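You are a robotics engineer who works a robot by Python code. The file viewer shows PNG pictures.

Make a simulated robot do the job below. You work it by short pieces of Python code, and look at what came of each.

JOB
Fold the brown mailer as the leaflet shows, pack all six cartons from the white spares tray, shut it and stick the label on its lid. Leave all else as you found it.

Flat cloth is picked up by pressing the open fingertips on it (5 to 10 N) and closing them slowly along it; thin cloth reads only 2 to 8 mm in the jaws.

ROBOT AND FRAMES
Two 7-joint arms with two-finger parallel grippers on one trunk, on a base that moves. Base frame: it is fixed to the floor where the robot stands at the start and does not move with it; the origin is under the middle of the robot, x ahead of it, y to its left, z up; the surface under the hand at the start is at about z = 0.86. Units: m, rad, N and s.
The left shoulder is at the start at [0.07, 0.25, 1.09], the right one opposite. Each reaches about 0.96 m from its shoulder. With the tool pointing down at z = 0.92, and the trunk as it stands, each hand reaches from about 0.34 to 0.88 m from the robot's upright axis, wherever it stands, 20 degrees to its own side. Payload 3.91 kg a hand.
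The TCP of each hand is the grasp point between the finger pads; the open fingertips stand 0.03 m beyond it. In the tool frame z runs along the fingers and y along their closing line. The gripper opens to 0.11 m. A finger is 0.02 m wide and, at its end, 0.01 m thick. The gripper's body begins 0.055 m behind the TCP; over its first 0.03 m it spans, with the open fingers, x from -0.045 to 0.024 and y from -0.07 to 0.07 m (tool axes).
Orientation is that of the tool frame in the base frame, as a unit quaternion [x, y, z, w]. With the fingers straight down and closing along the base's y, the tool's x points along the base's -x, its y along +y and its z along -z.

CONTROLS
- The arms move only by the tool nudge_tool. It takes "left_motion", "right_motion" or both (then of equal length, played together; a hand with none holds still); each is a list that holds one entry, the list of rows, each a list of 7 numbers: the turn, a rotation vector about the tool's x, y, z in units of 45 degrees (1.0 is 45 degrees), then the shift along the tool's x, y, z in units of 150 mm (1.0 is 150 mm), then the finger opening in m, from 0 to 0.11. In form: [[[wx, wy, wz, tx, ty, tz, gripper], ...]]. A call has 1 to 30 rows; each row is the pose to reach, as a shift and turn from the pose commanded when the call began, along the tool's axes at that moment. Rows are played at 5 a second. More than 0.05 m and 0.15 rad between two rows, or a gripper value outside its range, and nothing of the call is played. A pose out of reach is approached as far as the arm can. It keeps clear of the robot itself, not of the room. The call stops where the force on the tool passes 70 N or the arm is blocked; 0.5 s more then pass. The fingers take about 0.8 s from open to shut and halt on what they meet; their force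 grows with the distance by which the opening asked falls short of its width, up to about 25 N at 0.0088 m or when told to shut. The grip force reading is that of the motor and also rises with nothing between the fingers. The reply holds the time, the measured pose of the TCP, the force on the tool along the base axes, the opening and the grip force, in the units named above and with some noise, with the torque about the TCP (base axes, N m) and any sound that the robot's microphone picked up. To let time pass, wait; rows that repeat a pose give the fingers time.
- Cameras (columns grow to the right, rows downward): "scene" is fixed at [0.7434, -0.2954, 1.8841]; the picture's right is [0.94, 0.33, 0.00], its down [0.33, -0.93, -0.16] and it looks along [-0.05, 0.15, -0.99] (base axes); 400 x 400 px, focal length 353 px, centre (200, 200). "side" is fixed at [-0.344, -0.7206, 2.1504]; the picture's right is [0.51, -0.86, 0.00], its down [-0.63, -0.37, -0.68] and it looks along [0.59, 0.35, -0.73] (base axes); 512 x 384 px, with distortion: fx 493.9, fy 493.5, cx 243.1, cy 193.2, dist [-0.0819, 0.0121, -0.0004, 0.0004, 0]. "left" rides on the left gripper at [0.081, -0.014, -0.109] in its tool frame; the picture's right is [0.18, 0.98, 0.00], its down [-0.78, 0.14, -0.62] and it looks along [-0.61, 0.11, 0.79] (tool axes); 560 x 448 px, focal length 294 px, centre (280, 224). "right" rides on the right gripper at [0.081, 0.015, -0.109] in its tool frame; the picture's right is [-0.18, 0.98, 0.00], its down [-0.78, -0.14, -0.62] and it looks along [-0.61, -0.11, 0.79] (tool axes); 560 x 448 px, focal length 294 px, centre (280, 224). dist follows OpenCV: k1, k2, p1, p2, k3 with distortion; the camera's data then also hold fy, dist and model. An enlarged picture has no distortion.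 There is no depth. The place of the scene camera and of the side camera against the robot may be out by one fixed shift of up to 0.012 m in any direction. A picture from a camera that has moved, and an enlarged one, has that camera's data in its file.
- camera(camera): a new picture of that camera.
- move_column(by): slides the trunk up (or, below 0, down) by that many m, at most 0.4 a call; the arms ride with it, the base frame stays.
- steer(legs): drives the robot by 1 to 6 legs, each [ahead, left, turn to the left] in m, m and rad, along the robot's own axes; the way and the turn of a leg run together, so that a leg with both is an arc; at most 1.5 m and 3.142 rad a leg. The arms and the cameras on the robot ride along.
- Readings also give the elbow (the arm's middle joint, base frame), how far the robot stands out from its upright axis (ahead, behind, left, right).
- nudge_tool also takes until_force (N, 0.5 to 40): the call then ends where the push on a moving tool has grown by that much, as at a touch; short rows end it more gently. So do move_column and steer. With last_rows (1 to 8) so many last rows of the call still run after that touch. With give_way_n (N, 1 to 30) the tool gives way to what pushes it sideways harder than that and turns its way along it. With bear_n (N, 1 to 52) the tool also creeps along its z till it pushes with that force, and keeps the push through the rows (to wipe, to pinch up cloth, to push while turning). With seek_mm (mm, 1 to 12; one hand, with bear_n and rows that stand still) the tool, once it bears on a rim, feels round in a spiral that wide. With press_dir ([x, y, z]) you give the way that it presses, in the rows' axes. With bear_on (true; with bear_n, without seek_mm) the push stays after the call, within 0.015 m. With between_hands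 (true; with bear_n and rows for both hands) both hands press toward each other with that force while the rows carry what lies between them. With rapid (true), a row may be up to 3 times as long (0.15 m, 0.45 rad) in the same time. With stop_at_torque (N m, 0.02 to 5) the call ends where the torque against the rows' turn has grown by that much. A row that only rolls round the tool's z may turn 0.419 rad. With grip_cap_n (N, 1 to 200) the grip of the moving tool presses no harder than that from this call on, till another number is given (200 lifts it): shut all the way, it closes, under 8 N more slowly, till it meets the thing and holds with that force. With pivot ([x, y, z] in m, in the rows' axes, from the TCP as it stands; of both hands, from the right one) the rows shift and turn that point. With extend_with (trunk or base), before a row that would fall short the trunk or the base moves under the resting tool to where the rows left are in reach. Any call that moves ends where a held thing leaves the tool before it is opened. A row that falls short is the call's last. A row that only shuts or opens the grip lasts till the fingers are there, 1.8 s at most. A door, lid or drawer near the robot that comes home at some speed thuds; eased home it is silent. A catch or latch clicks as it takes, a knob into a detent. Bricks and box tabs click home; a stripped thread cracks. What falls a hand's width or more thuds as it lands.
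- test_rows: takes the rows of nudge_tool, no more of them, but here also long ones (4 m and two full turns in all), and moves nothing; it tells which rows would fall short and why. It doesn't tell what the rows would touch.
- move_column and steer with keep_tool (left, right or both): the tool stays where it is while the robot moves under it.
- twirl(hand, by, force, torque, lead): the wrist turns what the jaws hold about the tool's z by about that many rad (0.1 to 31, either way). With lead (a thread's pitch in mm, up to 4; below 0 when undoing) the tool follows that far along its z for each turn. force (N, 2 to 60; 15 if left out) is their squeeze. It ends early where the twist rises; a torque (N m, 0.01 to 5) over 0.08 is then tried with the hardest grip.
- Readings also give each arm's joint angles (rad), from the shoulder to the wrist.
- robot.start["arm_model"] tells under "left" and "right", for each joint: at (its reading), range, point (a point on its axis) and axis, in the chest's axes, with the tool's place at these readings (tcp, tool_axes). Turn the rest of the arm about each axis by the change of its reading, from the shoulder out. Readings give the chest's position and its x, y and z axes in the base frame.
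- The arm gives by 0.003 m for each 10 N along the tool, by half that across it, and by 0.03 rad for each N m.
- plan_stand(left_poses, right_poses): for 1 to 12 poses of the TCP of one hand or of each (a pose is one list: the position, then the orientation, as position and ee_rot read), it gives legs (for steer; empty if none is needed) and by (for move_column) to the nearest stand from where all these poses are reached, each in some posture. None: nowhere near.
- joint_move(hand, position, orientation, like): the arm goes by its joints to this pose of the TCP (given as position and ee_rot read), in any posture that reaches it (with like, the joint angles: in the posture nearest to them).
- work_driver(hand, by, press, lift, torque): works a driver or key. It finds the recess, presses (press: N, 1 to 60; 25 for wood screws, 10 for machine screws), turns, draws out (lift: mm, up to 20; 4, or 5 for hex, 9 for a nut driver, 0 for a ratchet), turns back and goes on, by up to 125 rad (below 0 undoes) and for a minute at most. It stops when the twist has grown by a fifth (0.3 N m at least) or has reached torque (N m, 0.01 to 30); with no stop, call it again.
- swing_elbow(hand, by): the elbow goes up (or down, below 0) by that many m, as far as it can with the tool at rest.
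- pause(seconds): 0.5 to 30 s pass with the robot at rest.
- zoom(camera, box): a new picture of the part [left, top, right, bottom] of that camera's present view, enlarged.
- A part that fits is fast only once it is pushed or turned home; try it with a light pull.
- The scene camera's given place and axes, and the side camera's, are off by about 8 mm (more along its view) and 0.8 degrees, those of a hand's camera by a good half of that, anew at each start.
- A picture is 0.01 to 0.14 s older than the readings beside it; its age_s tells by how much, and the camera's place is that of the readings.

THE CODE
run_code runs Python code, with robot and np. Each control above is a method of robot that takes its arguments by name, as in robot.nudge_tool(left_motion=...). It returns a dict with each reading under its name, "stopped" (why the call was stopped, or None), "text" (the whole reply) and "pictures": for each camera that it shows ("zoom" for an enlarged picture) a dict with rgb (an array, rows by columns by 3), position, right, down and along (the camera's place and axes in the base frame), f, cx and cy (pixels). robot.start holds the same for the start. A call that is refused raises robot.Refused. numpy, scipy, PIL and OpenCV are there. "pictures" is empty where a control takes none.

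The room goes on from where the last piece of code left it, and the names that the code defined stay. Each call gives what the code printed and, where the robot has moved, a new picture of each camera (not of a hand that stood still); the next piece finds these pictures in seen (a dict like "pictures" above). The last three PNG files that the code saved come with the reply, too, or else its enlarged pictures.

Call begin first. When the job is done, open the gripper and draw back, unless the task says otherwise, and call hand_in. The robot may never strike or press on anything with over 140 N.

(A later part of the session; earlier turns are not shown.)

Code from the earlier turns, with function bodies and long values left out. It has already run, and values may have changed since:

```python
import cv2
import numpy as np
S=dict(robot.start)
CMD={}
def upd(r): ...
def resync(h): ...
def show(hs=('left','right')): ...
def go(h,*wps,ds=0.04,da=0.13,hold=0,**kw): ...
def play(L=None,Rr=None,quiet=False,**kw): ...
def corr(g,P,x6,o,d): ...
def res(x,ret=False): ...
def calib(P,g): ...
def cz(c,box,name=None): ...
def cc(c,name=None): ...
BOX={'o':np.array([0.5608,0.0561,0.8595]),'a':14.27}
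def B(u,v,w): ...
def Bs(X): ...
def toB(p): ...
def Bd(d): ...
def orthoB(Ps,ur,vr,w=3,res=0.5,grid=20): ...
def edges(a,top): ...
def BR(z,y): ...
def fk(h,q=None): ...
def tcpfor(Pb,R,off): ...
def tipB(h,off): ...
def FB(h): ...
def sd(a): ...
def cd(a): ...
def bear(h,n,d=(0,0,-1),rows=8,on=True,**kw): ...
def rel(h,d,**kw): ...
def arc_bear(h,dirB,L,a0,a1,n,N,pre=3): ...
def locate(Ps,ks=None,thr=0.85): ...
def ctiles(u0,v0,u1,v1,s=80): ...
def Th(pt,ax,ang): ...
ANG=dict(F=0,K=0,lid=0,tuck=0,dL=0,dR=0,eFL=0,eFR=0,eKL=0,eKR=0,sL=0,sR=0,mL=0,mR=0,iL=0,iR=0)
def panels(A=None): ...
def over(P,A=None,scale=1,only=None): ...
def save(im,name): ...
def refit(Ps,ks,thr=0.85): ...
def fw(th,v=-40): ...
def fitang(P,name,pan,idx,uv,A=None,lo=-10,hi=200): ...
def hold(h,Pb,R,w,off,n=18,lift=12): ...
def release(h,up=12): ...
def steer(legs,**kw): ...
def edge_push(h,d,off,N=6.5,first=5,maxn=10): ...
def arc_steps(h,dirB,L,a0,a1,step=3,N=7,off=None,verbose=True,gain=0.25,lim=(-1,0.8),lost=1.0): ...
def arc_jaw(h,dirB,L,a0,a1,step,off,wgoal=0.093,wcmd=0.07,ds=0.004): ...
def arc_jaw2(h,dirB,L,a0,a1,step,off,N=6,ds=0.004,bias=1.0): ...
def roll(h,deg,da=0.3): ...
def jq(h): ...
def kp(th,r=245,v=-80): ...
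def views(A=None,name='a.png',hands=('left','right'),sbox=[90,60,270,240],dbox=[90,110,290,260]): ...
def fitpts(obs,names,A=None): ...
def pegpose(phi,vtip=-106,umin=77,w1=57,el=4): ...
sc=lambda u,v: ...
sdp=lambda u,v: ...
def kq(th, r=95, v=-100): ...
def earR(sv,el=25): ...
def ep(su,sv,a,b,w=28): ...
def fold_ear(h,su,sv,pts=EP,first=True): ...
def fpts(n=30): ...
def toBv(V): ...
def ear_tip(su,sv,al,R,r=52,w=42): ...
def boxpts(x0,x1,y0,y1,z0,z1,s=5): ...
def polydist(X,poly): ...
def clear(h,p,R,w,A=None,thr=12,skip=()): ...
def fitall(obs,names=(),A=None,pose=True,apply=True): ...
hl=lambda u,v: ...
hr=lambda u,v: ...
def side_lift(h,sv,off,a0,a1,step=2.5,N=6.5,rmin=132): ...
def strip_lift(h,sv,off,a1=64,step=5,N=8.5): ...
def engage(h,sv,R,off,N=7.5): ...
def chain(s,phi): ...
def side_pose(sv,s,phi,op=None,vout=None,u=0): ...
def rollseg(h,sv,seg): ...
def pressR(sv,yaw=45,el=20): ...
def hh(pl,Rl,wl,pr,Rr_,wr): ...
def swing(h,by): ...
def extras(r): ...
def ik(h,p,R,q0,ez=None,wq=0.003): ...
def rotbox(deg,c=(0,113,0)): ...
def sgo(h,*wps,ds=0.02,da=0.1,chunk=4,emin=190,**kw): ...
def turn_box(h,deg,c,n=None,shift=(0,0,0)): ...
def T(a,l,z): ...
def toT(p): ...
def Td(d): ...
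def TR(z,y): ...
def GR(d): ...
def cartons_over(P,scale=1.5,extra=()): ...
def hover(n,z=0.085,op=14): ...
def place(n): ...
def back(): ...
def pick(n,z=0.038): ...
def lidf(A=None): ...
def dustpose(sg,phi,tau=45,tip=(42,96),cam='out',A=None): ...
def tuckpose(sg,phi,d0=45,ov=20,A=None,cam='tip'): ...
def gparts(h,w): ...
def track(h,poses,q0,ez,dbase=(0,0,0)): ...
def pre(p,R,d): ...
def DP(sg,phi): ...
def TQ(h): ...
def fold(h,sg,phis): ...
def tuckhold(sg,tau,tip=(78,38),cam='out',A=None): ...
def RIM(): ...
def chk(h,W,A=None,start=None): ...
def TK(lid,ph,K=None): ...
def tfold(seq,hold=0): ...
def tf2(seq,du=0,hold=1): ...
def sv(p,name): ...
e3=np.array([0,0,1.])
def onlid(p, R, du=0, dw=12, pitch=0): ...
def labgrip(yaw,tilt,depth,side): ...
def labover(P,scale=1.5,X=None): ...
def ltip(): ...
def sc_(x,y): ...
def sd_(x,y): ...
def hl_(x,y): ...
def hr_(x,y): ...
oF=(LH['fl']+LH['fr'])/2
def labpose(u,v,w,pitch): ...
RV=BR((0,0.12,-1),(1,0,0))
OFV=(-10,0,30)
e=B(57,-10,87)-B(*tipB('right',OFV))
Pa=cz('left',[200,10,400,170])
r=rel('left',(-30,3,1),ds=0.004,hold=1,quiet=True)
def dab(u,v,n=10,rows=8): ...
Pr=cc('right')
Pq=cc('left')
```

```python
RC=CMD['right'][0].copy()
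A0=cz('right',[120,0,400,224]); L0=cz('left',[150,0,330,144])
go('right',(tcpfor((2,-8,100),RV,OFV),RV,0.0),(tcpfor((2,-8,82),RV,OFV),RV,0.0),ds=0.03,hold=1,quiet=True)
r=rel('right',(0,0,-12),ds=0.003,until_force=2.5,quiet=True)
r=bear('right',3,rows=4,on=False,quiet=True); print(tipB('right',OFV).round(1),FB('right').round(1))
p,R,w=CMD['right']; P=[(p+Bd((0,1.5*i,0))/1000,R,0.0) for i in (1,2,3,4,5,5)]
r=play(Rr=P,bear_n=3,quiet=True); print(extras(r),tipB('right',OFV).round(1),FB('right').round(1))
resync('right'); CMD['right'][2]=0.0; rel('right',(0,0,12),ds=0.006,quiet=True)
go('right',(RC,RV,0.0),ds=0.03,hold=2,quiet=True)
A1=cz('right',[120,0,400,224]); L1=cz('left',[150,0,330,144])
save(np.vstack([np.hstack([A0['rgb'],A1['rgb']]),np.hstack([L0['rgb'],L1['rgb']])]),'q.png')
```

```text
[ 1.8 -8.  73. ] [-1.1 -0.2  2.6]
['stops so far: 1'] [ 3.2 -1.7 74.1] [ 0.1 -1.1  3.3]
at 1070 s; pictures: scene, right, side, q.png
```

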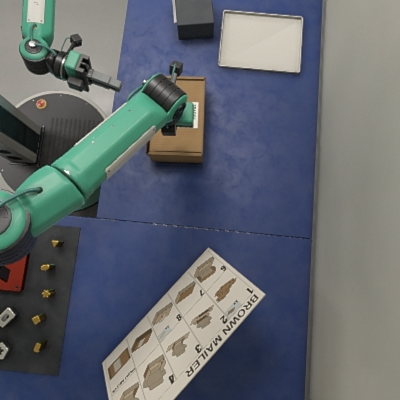

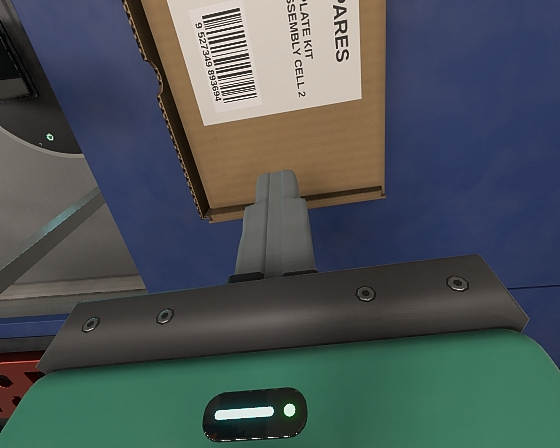

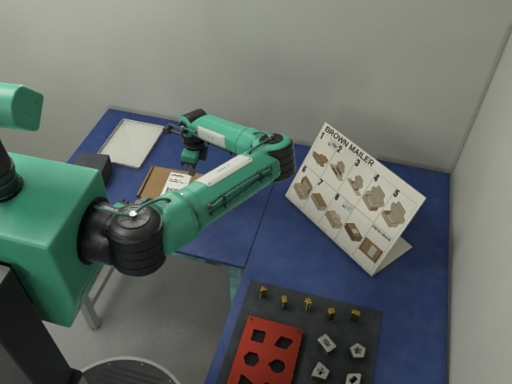

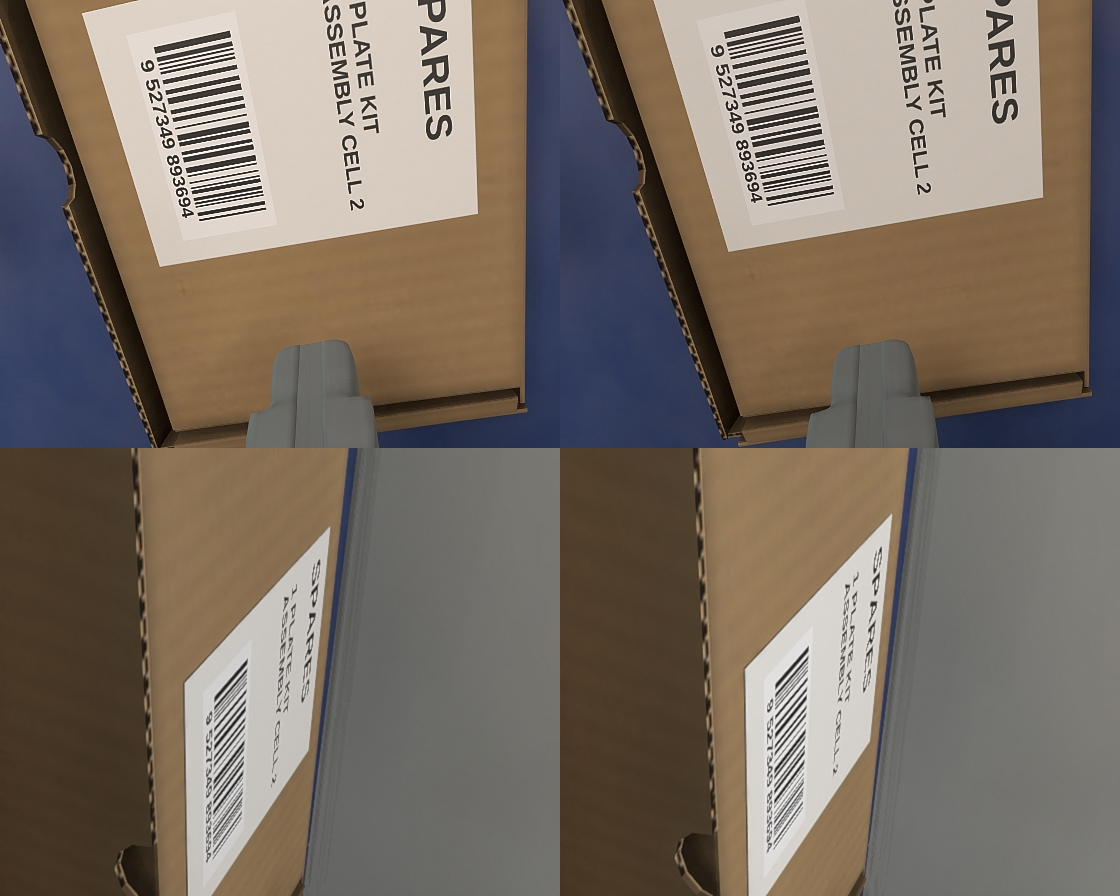

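```python
BOX['o']=B(1,5.5,0)
z=np.array([cd(32)*cd(-12),cd(32)*sd(-12),-sd(32)]); x=np.cross([0,0,1.],z); x/=np.linalg.norm(x)
RW=BR(z,np.cross(z,x)); OFW=(0,10,30)
print(RW.as_matrix().round(2), clear('left',tcpfor((-78,28,62),RW,OFW),RW,0.0,ANG,thr=25), hh(tcpfor((-78,28,62),RW,OFW),RW,0.0,tcpfor((10,-8,73),RV,OFV),RV,0.0))
go('right',(tcpfor((10,-8,100),RV,OFV),RV,0.0),(tcpfor((10,-8,82),RV,OFV),RV,0.0),ds=0.03,hold=1,quiet=True)
r=rel('right',(0,0,-12),ds=0.003,until_force=3,quiet=True)
r=bear('right',14,rows=8,quiet=True); print(tipB('right',OFV).round(1),FB('right').round(1))
print(sgo('left',(tcpfor((-130,35,110),RW,OFW),RW,0.0),(tcpfor((-100,28,64),RW,OFW),RW,0.0),ds=0.02,emin=160)); go('left',(None,None,0.0),hold=2,quiet=True); jq('left')
print(tipB('left',OFW).round(1))
r=rel('left',(22,0,0),ds=0.002,until_force=2,quiet=True); print(bool(r['stopped']),tipB('left',OFW).round(1),FB('left').round(1))
Pr=cc('right'); Pq=cc('left'); save(np.hstack([over(Pq,ANG,1.5),over(Pr,ANG,1.5)]),'q.png')
```

```text
[[-0.09  0.53  0.84]
 [ 1.    0.05  0.08]
 [ 0.    0.85 -0.53]] ['fing-F -1', 'fing-lid 9', 'fing-tuck 3'] []
[11.5 -7.9 71.7] [-0.4 -1.  14.6]
True
left q [0.438, 0.278, -1.323, 1.773, -0.459, -1.234, -0.283] elbow,wrist [[-380.0, 432.0, 178.0], [-292.0, 72.0, 176.0]]
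[-102.7   32.7   64.9]
False [-81.7  30.   65.4] [-0.6  0.2  0.3]
at 1080 s; pictures: scene, right, left, side, q.png
```

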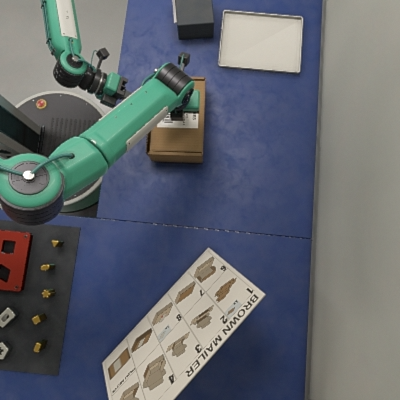

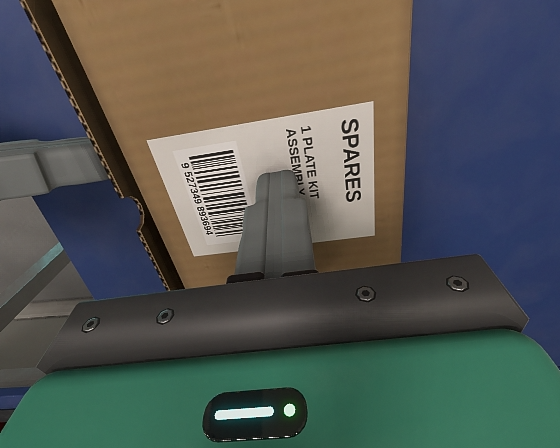

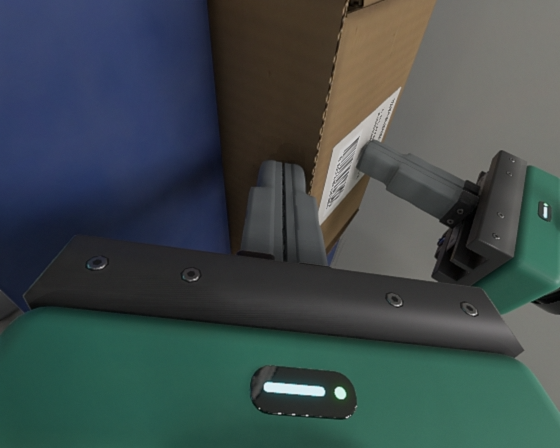

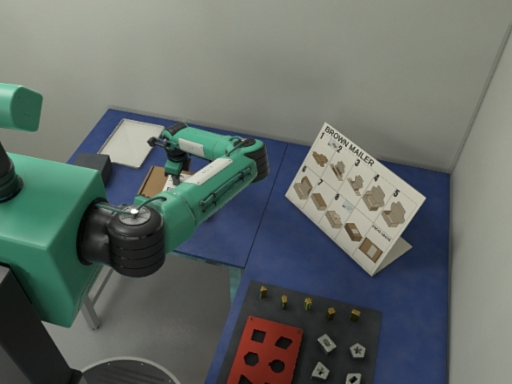

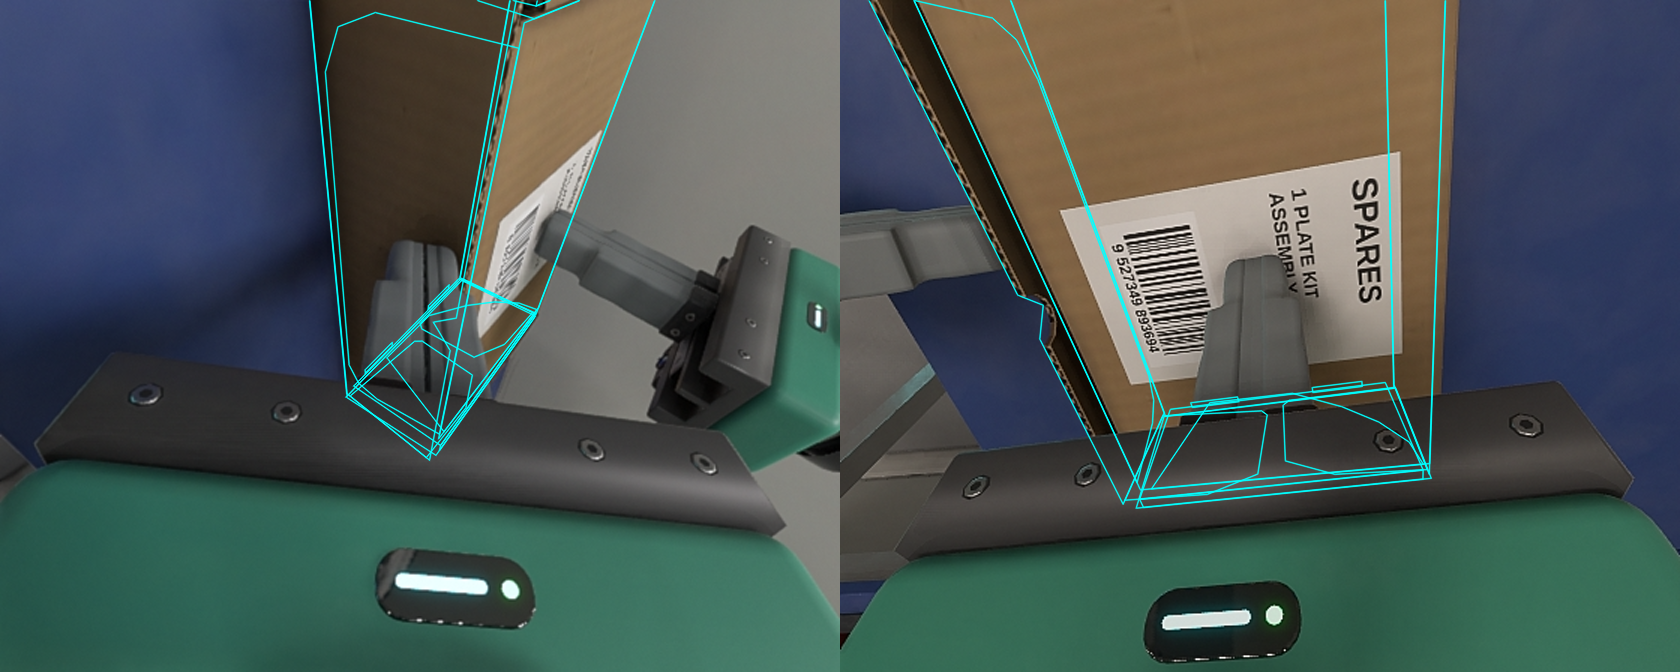

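```python
for i in range(7):
    r=rel('left',(2,0,0),hold=1,quiet=True); f=FB('left')
    print(tipB('left',OFW).round(1),f.round(1),FB('right').round(1),tipB('right',OFV).round(1))
    if f[0]<-5: break
A0=cz('right',[60,40,440,344])
resync('right'); CMD['right'][2]=0.0
r=bear('right',3.5,rows=8,on=False,quiet=True); print('R',tipB('right',OFV).round(1),FB('right').round(1),FB('left').round(1))
for k in range(3):
    p,R,w=CMD['right']; P=[(p+Bd((-1.5*i,0,0))/1000,R,0.0) for i in (1,2,2)]
    r=play(Rr=P,bear_n=3.5,quiet=True); print('R',tipB('right',OFV).round(1),FB('right').round(1),FB('left').round(1))
A1=cz('right',[60,40,440,344])
save(np.hstack([A0['rgb'],A1['rgb']]),'q.png')
```

```text
[-78.4  28.7  65.1] [-0.1 -0.6 -0.9] [-0.3 -0.1 13.6] [11.5 -7.9 71.7]
[-76.1  30.   64.8] [-0.5 -0.7  0.4] [-0.6 -1.  14.7] [11.5 -7.9 71.7]
[-74.7  29.4  64.4] [-1.2 -0.4  1. ] [-0.8  0.5 13.6] [11.5 -7.9 71.7]
[-73.3  30.1  63.5] [-2.7  0.   1.9] [ 0.3 -0.2 13.6] [11.7 -7.9 71.7]
[-72.7  30.1  63.6] [-6.3  2.3  1.1] [ 0.7  0.4 13.2] [11.8 -7.9 71.7]
R [11.2 -8.  71.9] [ 1.9 -0.5  3.5] [-5.   2.8  3. ]
R [ 8.2 -9.2 73. ] [ 2.4 -0.5  4. ] [-3.9  1.9  3. ]
R [ 6.3 -8.2 73. ] [1.6 0.1 2.5] [-3.8  1.8  2.7]
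R [ 2.5 -9.4 72. ] [ 1.7 -0.9  3.4] [-4.3  2.2  1.4]
at 1087 s; pictures: scene, right, left, side, q.png
```

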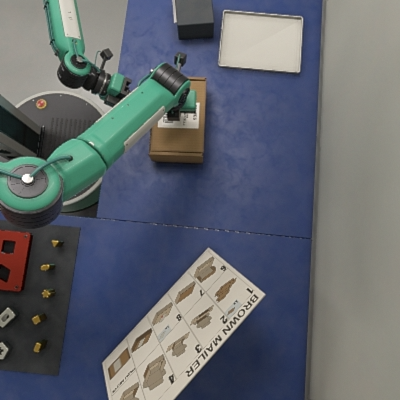

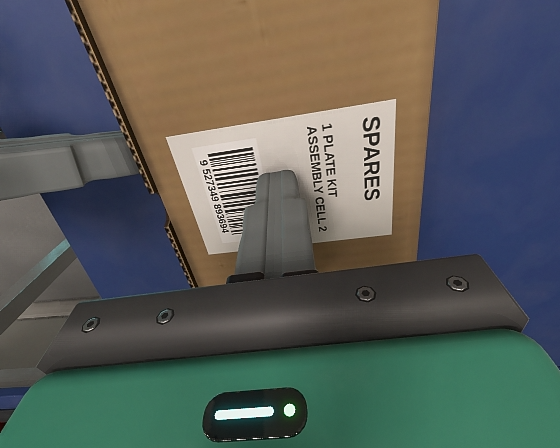

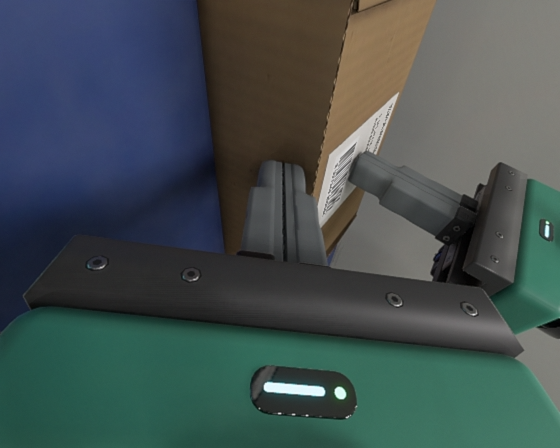

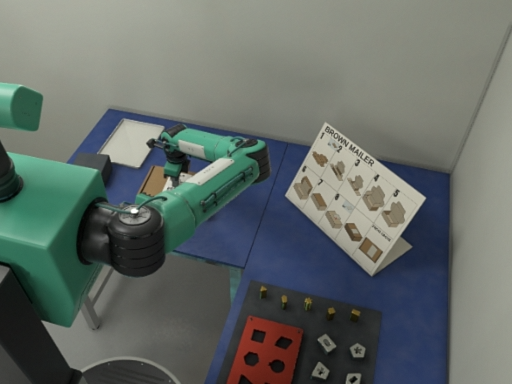

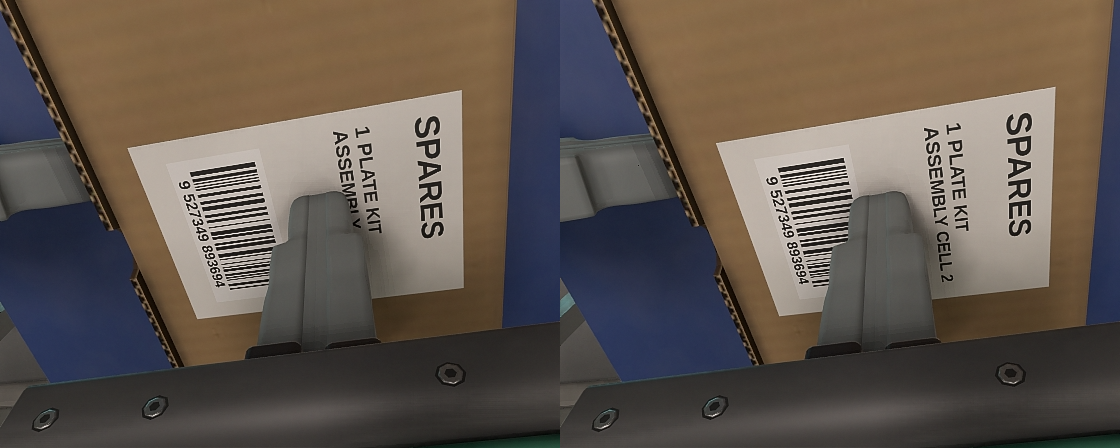

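```python
r=bear('right',12,rows=6,quiet=True)
r=robot.pause(seconds=3); upd(r)
resync('left'); CMD['left'][2]=0.0
rel('left',(-8,0,0),ds=0.002,quiet=True)
print(sgo('left',(CMD['left'][0]+Bd((-30,5,15))/1000,),(CMD['left'][0]+Bd((-50,60,110))/1000,None,0.06),ds=0.025,emin=150))
resync('right'); CMD['right'][2]=0.0
rel('right',(0,0,12),ds=0.005,quiet=True)
print(sgo('right',(B(20,-120,190),RV,0.0),(B(20,-250,230),BR((0,0.6,-0.8),(1,0,0)),0.06),ds=0.03))
r=robot.pause(seconds=10); upd(r); print(extras(r))
Z1=cz('scene',[125,60,235,170]); Z2=cz('right',[160,0,400,192]); Z3=cz('left',[60,0,340,224])
save(cv2.resize(Z1['rgb'],None,fx=2,fy=2,interpolation=cv2.INTER_CUBIC),'z.png'); save(np.hstack([Z2['rgb'],Z3['rgb']]),'q.png'); jq('left'); jq('right')
```

```text
True
True
['stops so far: 1']
left q [0.476, 0.415, -1.257, 2.157, -0.33, -1.464, -0.422] elbow,wrist [[-370.0, 482.0, 198.0], [-317.0, 126.0, 287.0]]
right q [1.302, 0.911, -1.529, 1.281, -1.025, 1.201, -1.422] elbow,wrist [[-328.0, -468.0, 457.0], [19.0, -365.0, 378.0]]
at 1110 s; pictures: scene, right, left, side, z.png, q.png
```

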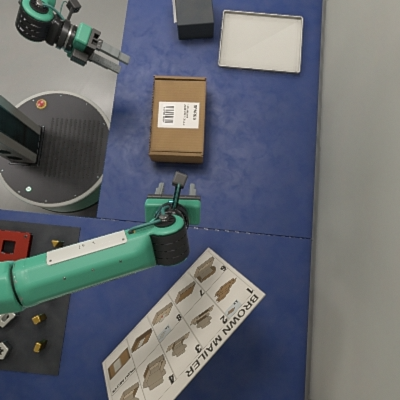

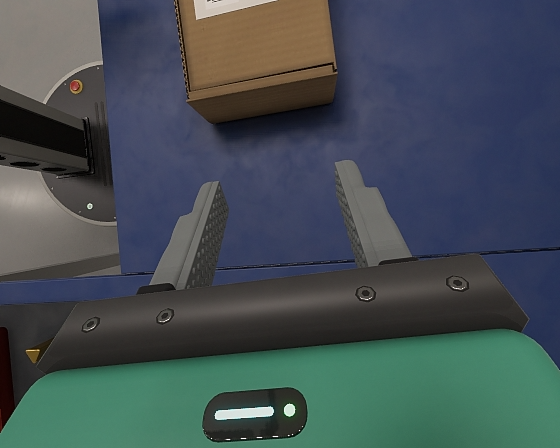

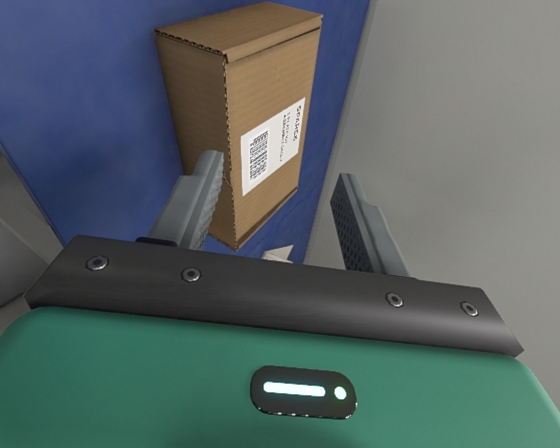

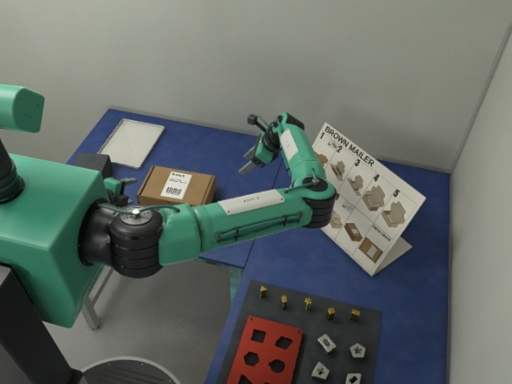

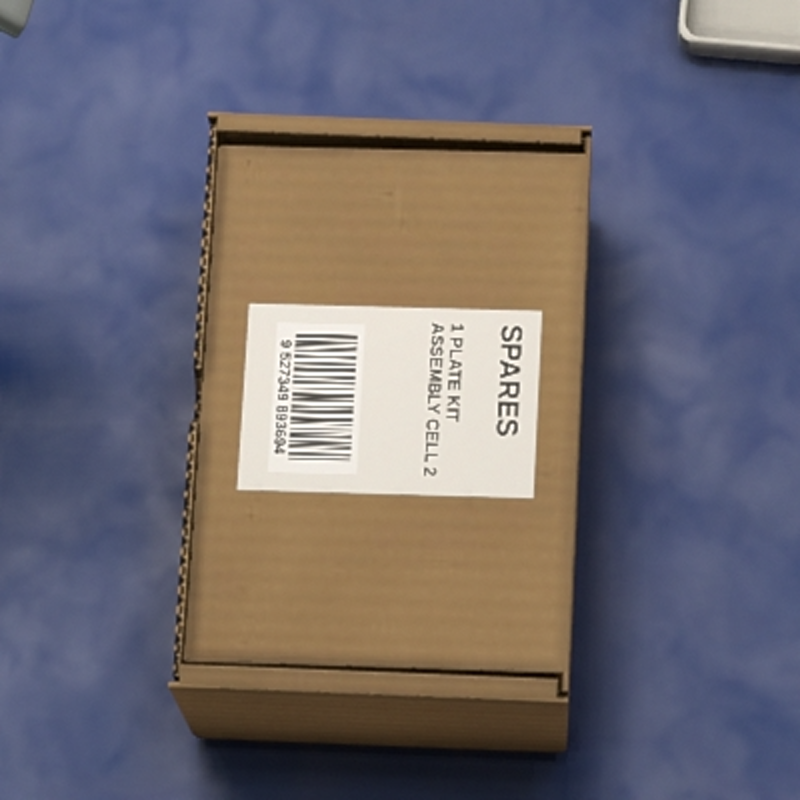

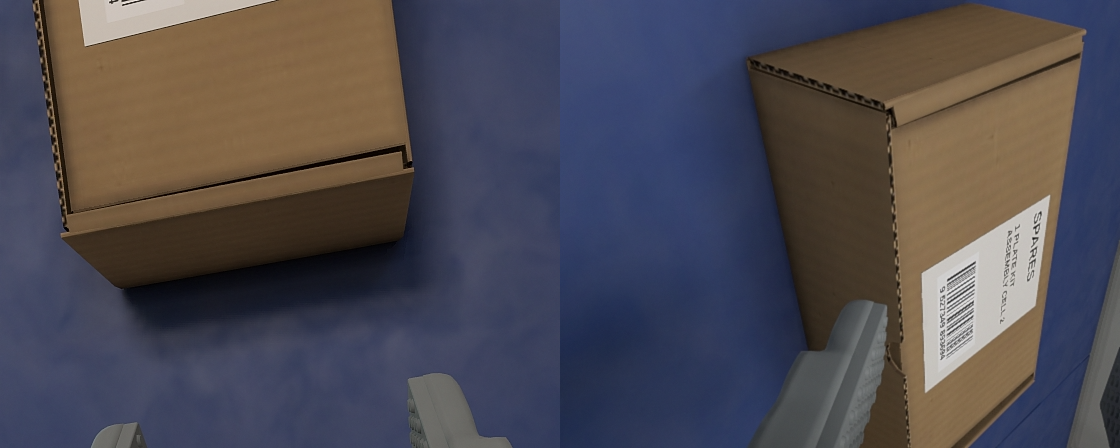

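```python
print(sgo('left',(CMD['left'][0]+Td((0.04,0.08,0.14)),None,0.10),ds=0.03,emin=150))
print(sgo('right',(CMD['right'][0]+Td((-0.12,0.0,0.12)),None,0.10),ds=0.03))
r=robot.pause(seconds=30); upd(r); print(extras(r)); show()
s0=robot.start['pictures']; s1={c:robot.camera(camera=c)['pictures'][c] for c in('scene','side')}
a=np.hstack([cv2.resize(np.ascontiguousarray(x['scene']['rgb']),None,fx=2,fy=2,interpolation=cv2.INTER_CUBIC) for x in(s0,s1)])
b=np.hstack([cv2.resize(np.ascontiguousarray(x['side']['rgb']),(800,600),interpolation=cv2.INTER_CUBIC) for x in(s0,s1)])
save(np.vstack([a,b]),'cmp.png')
Z1=cz('scene',[125,60,235,170]); Z2=cz('scene',[95,240,275,400])
save(np.hstack([cv2.resize(Z1['rgb'],(700,700),interpolation=cv2.INTER_CUBIC),cv2.resize(Z2['rgb'],(700,700),interpolation=cv2.INTER_CUBIC)]),'z.png')
```

```text
True
True
['stops so far: 1']
left p [0.3933 0.1999 1.1816] z [ 0.839  0.081 -0.538] y [0.536 0.044 0.843] F [0.4, 0.2, 0.6] w 0.1003 g 0.1 err [ 2.5 -3.   0.7] aerr 0.3
right p [ 0.5331 -0.1902  1.2041] z [-0.188  0.573 -0.797] y [ 0.953  0.302 -0.008] F [-0.2, 0.2, -0.1] w 0.1004 g 0.2 err [ 2.4  2.5 -5.4] aerr 0.6
at 1146 s; pictures: scene, right, left, side, cmp.png, z.png
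```

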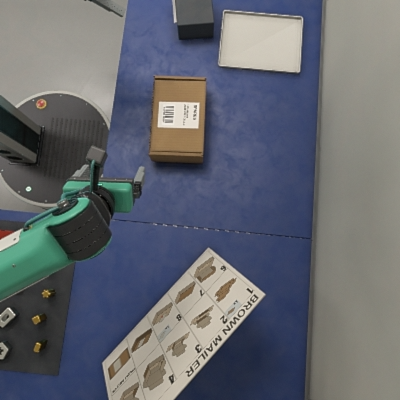

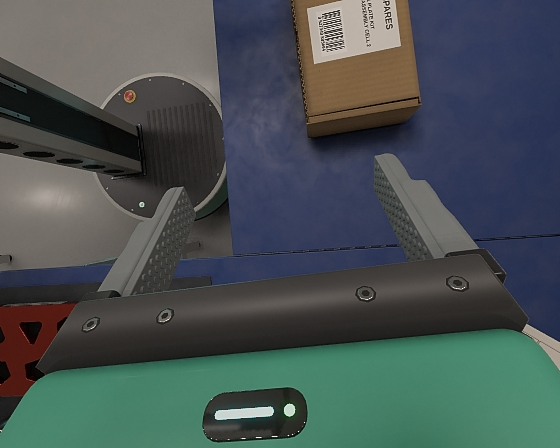

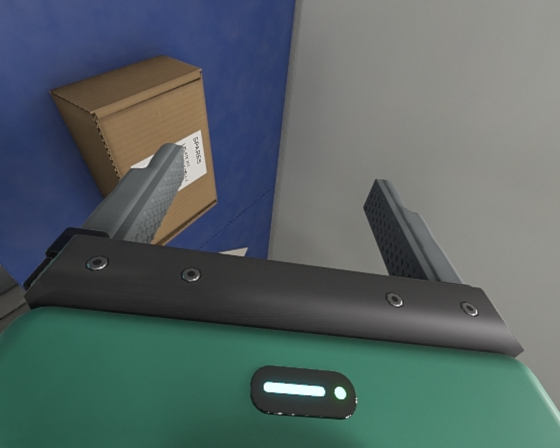

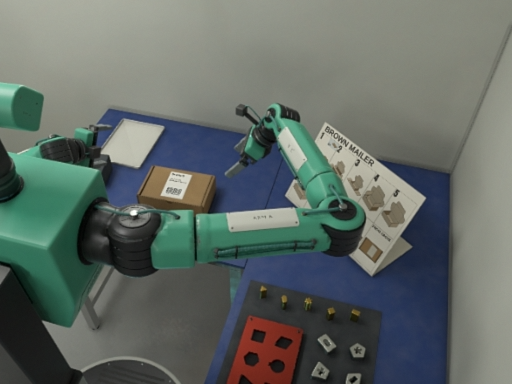

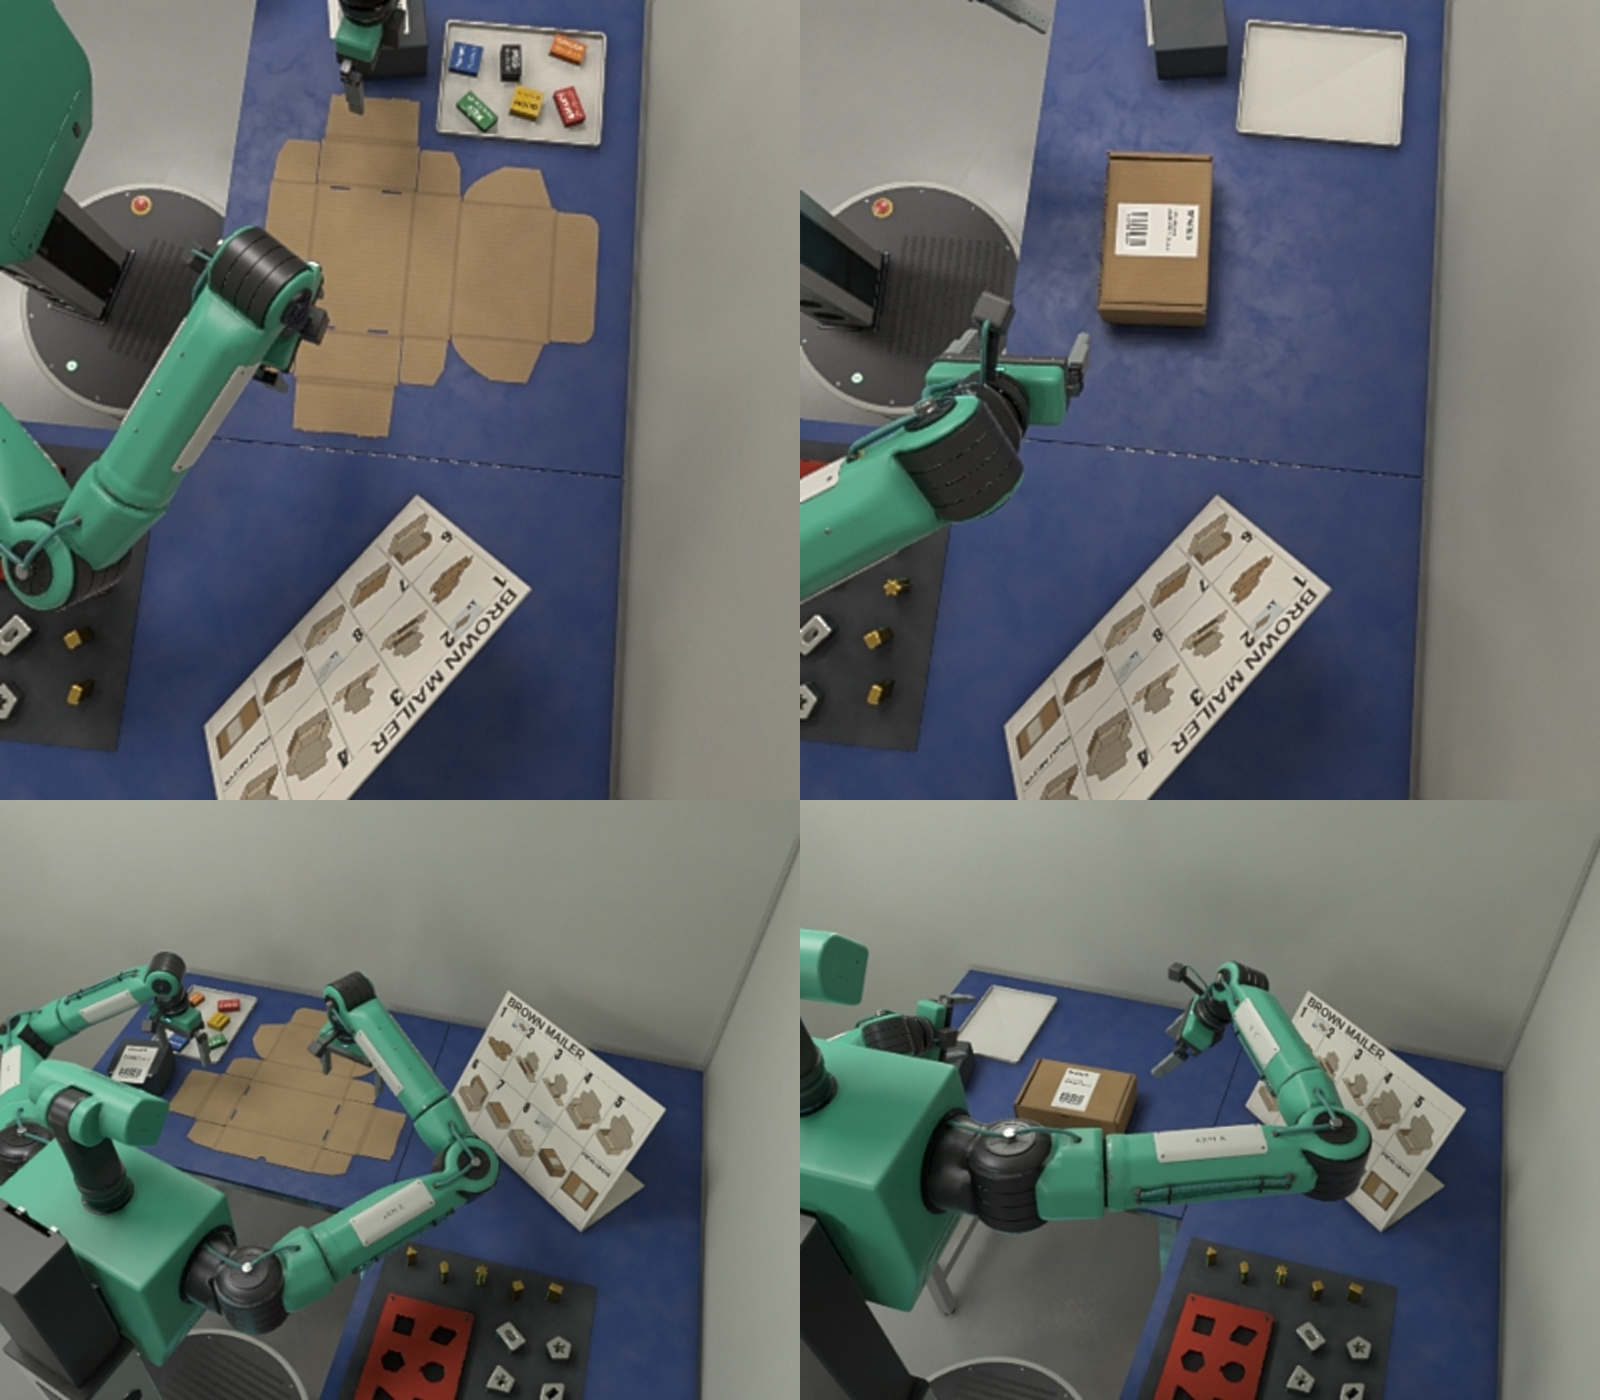

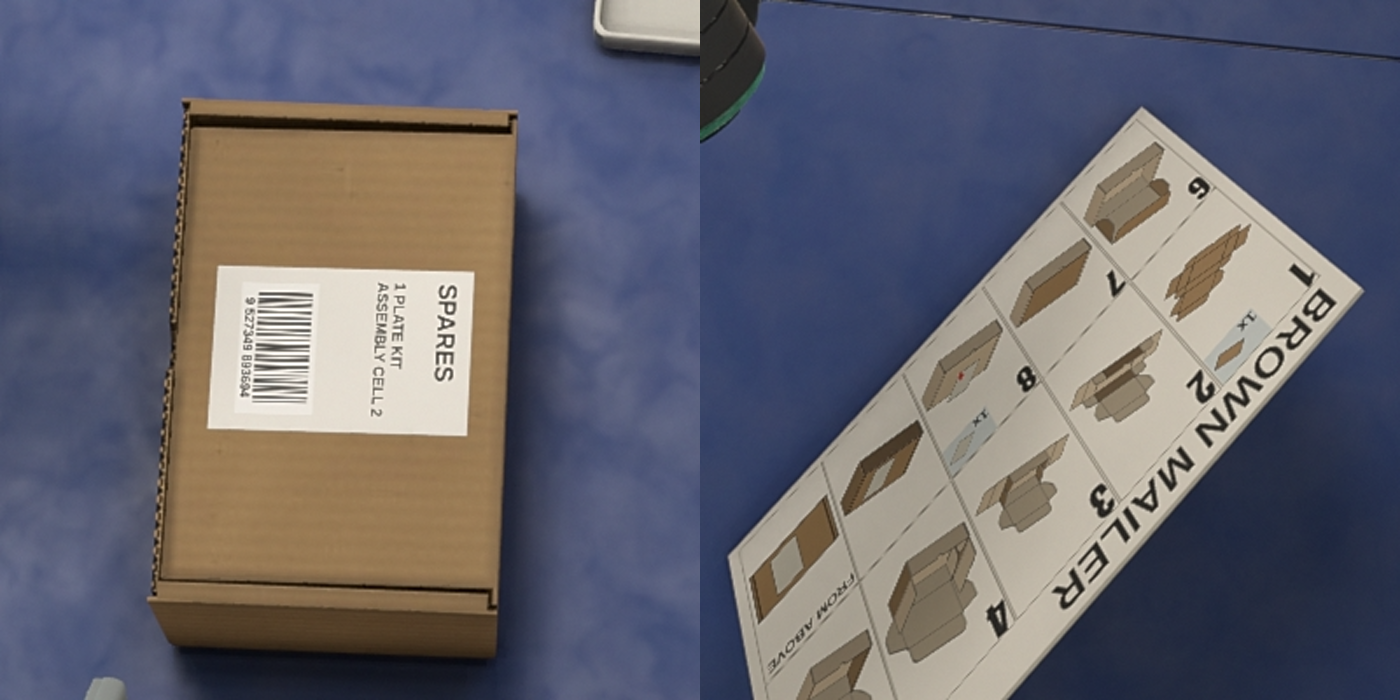

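Request:
hand_in()

```text
Handed in.
```

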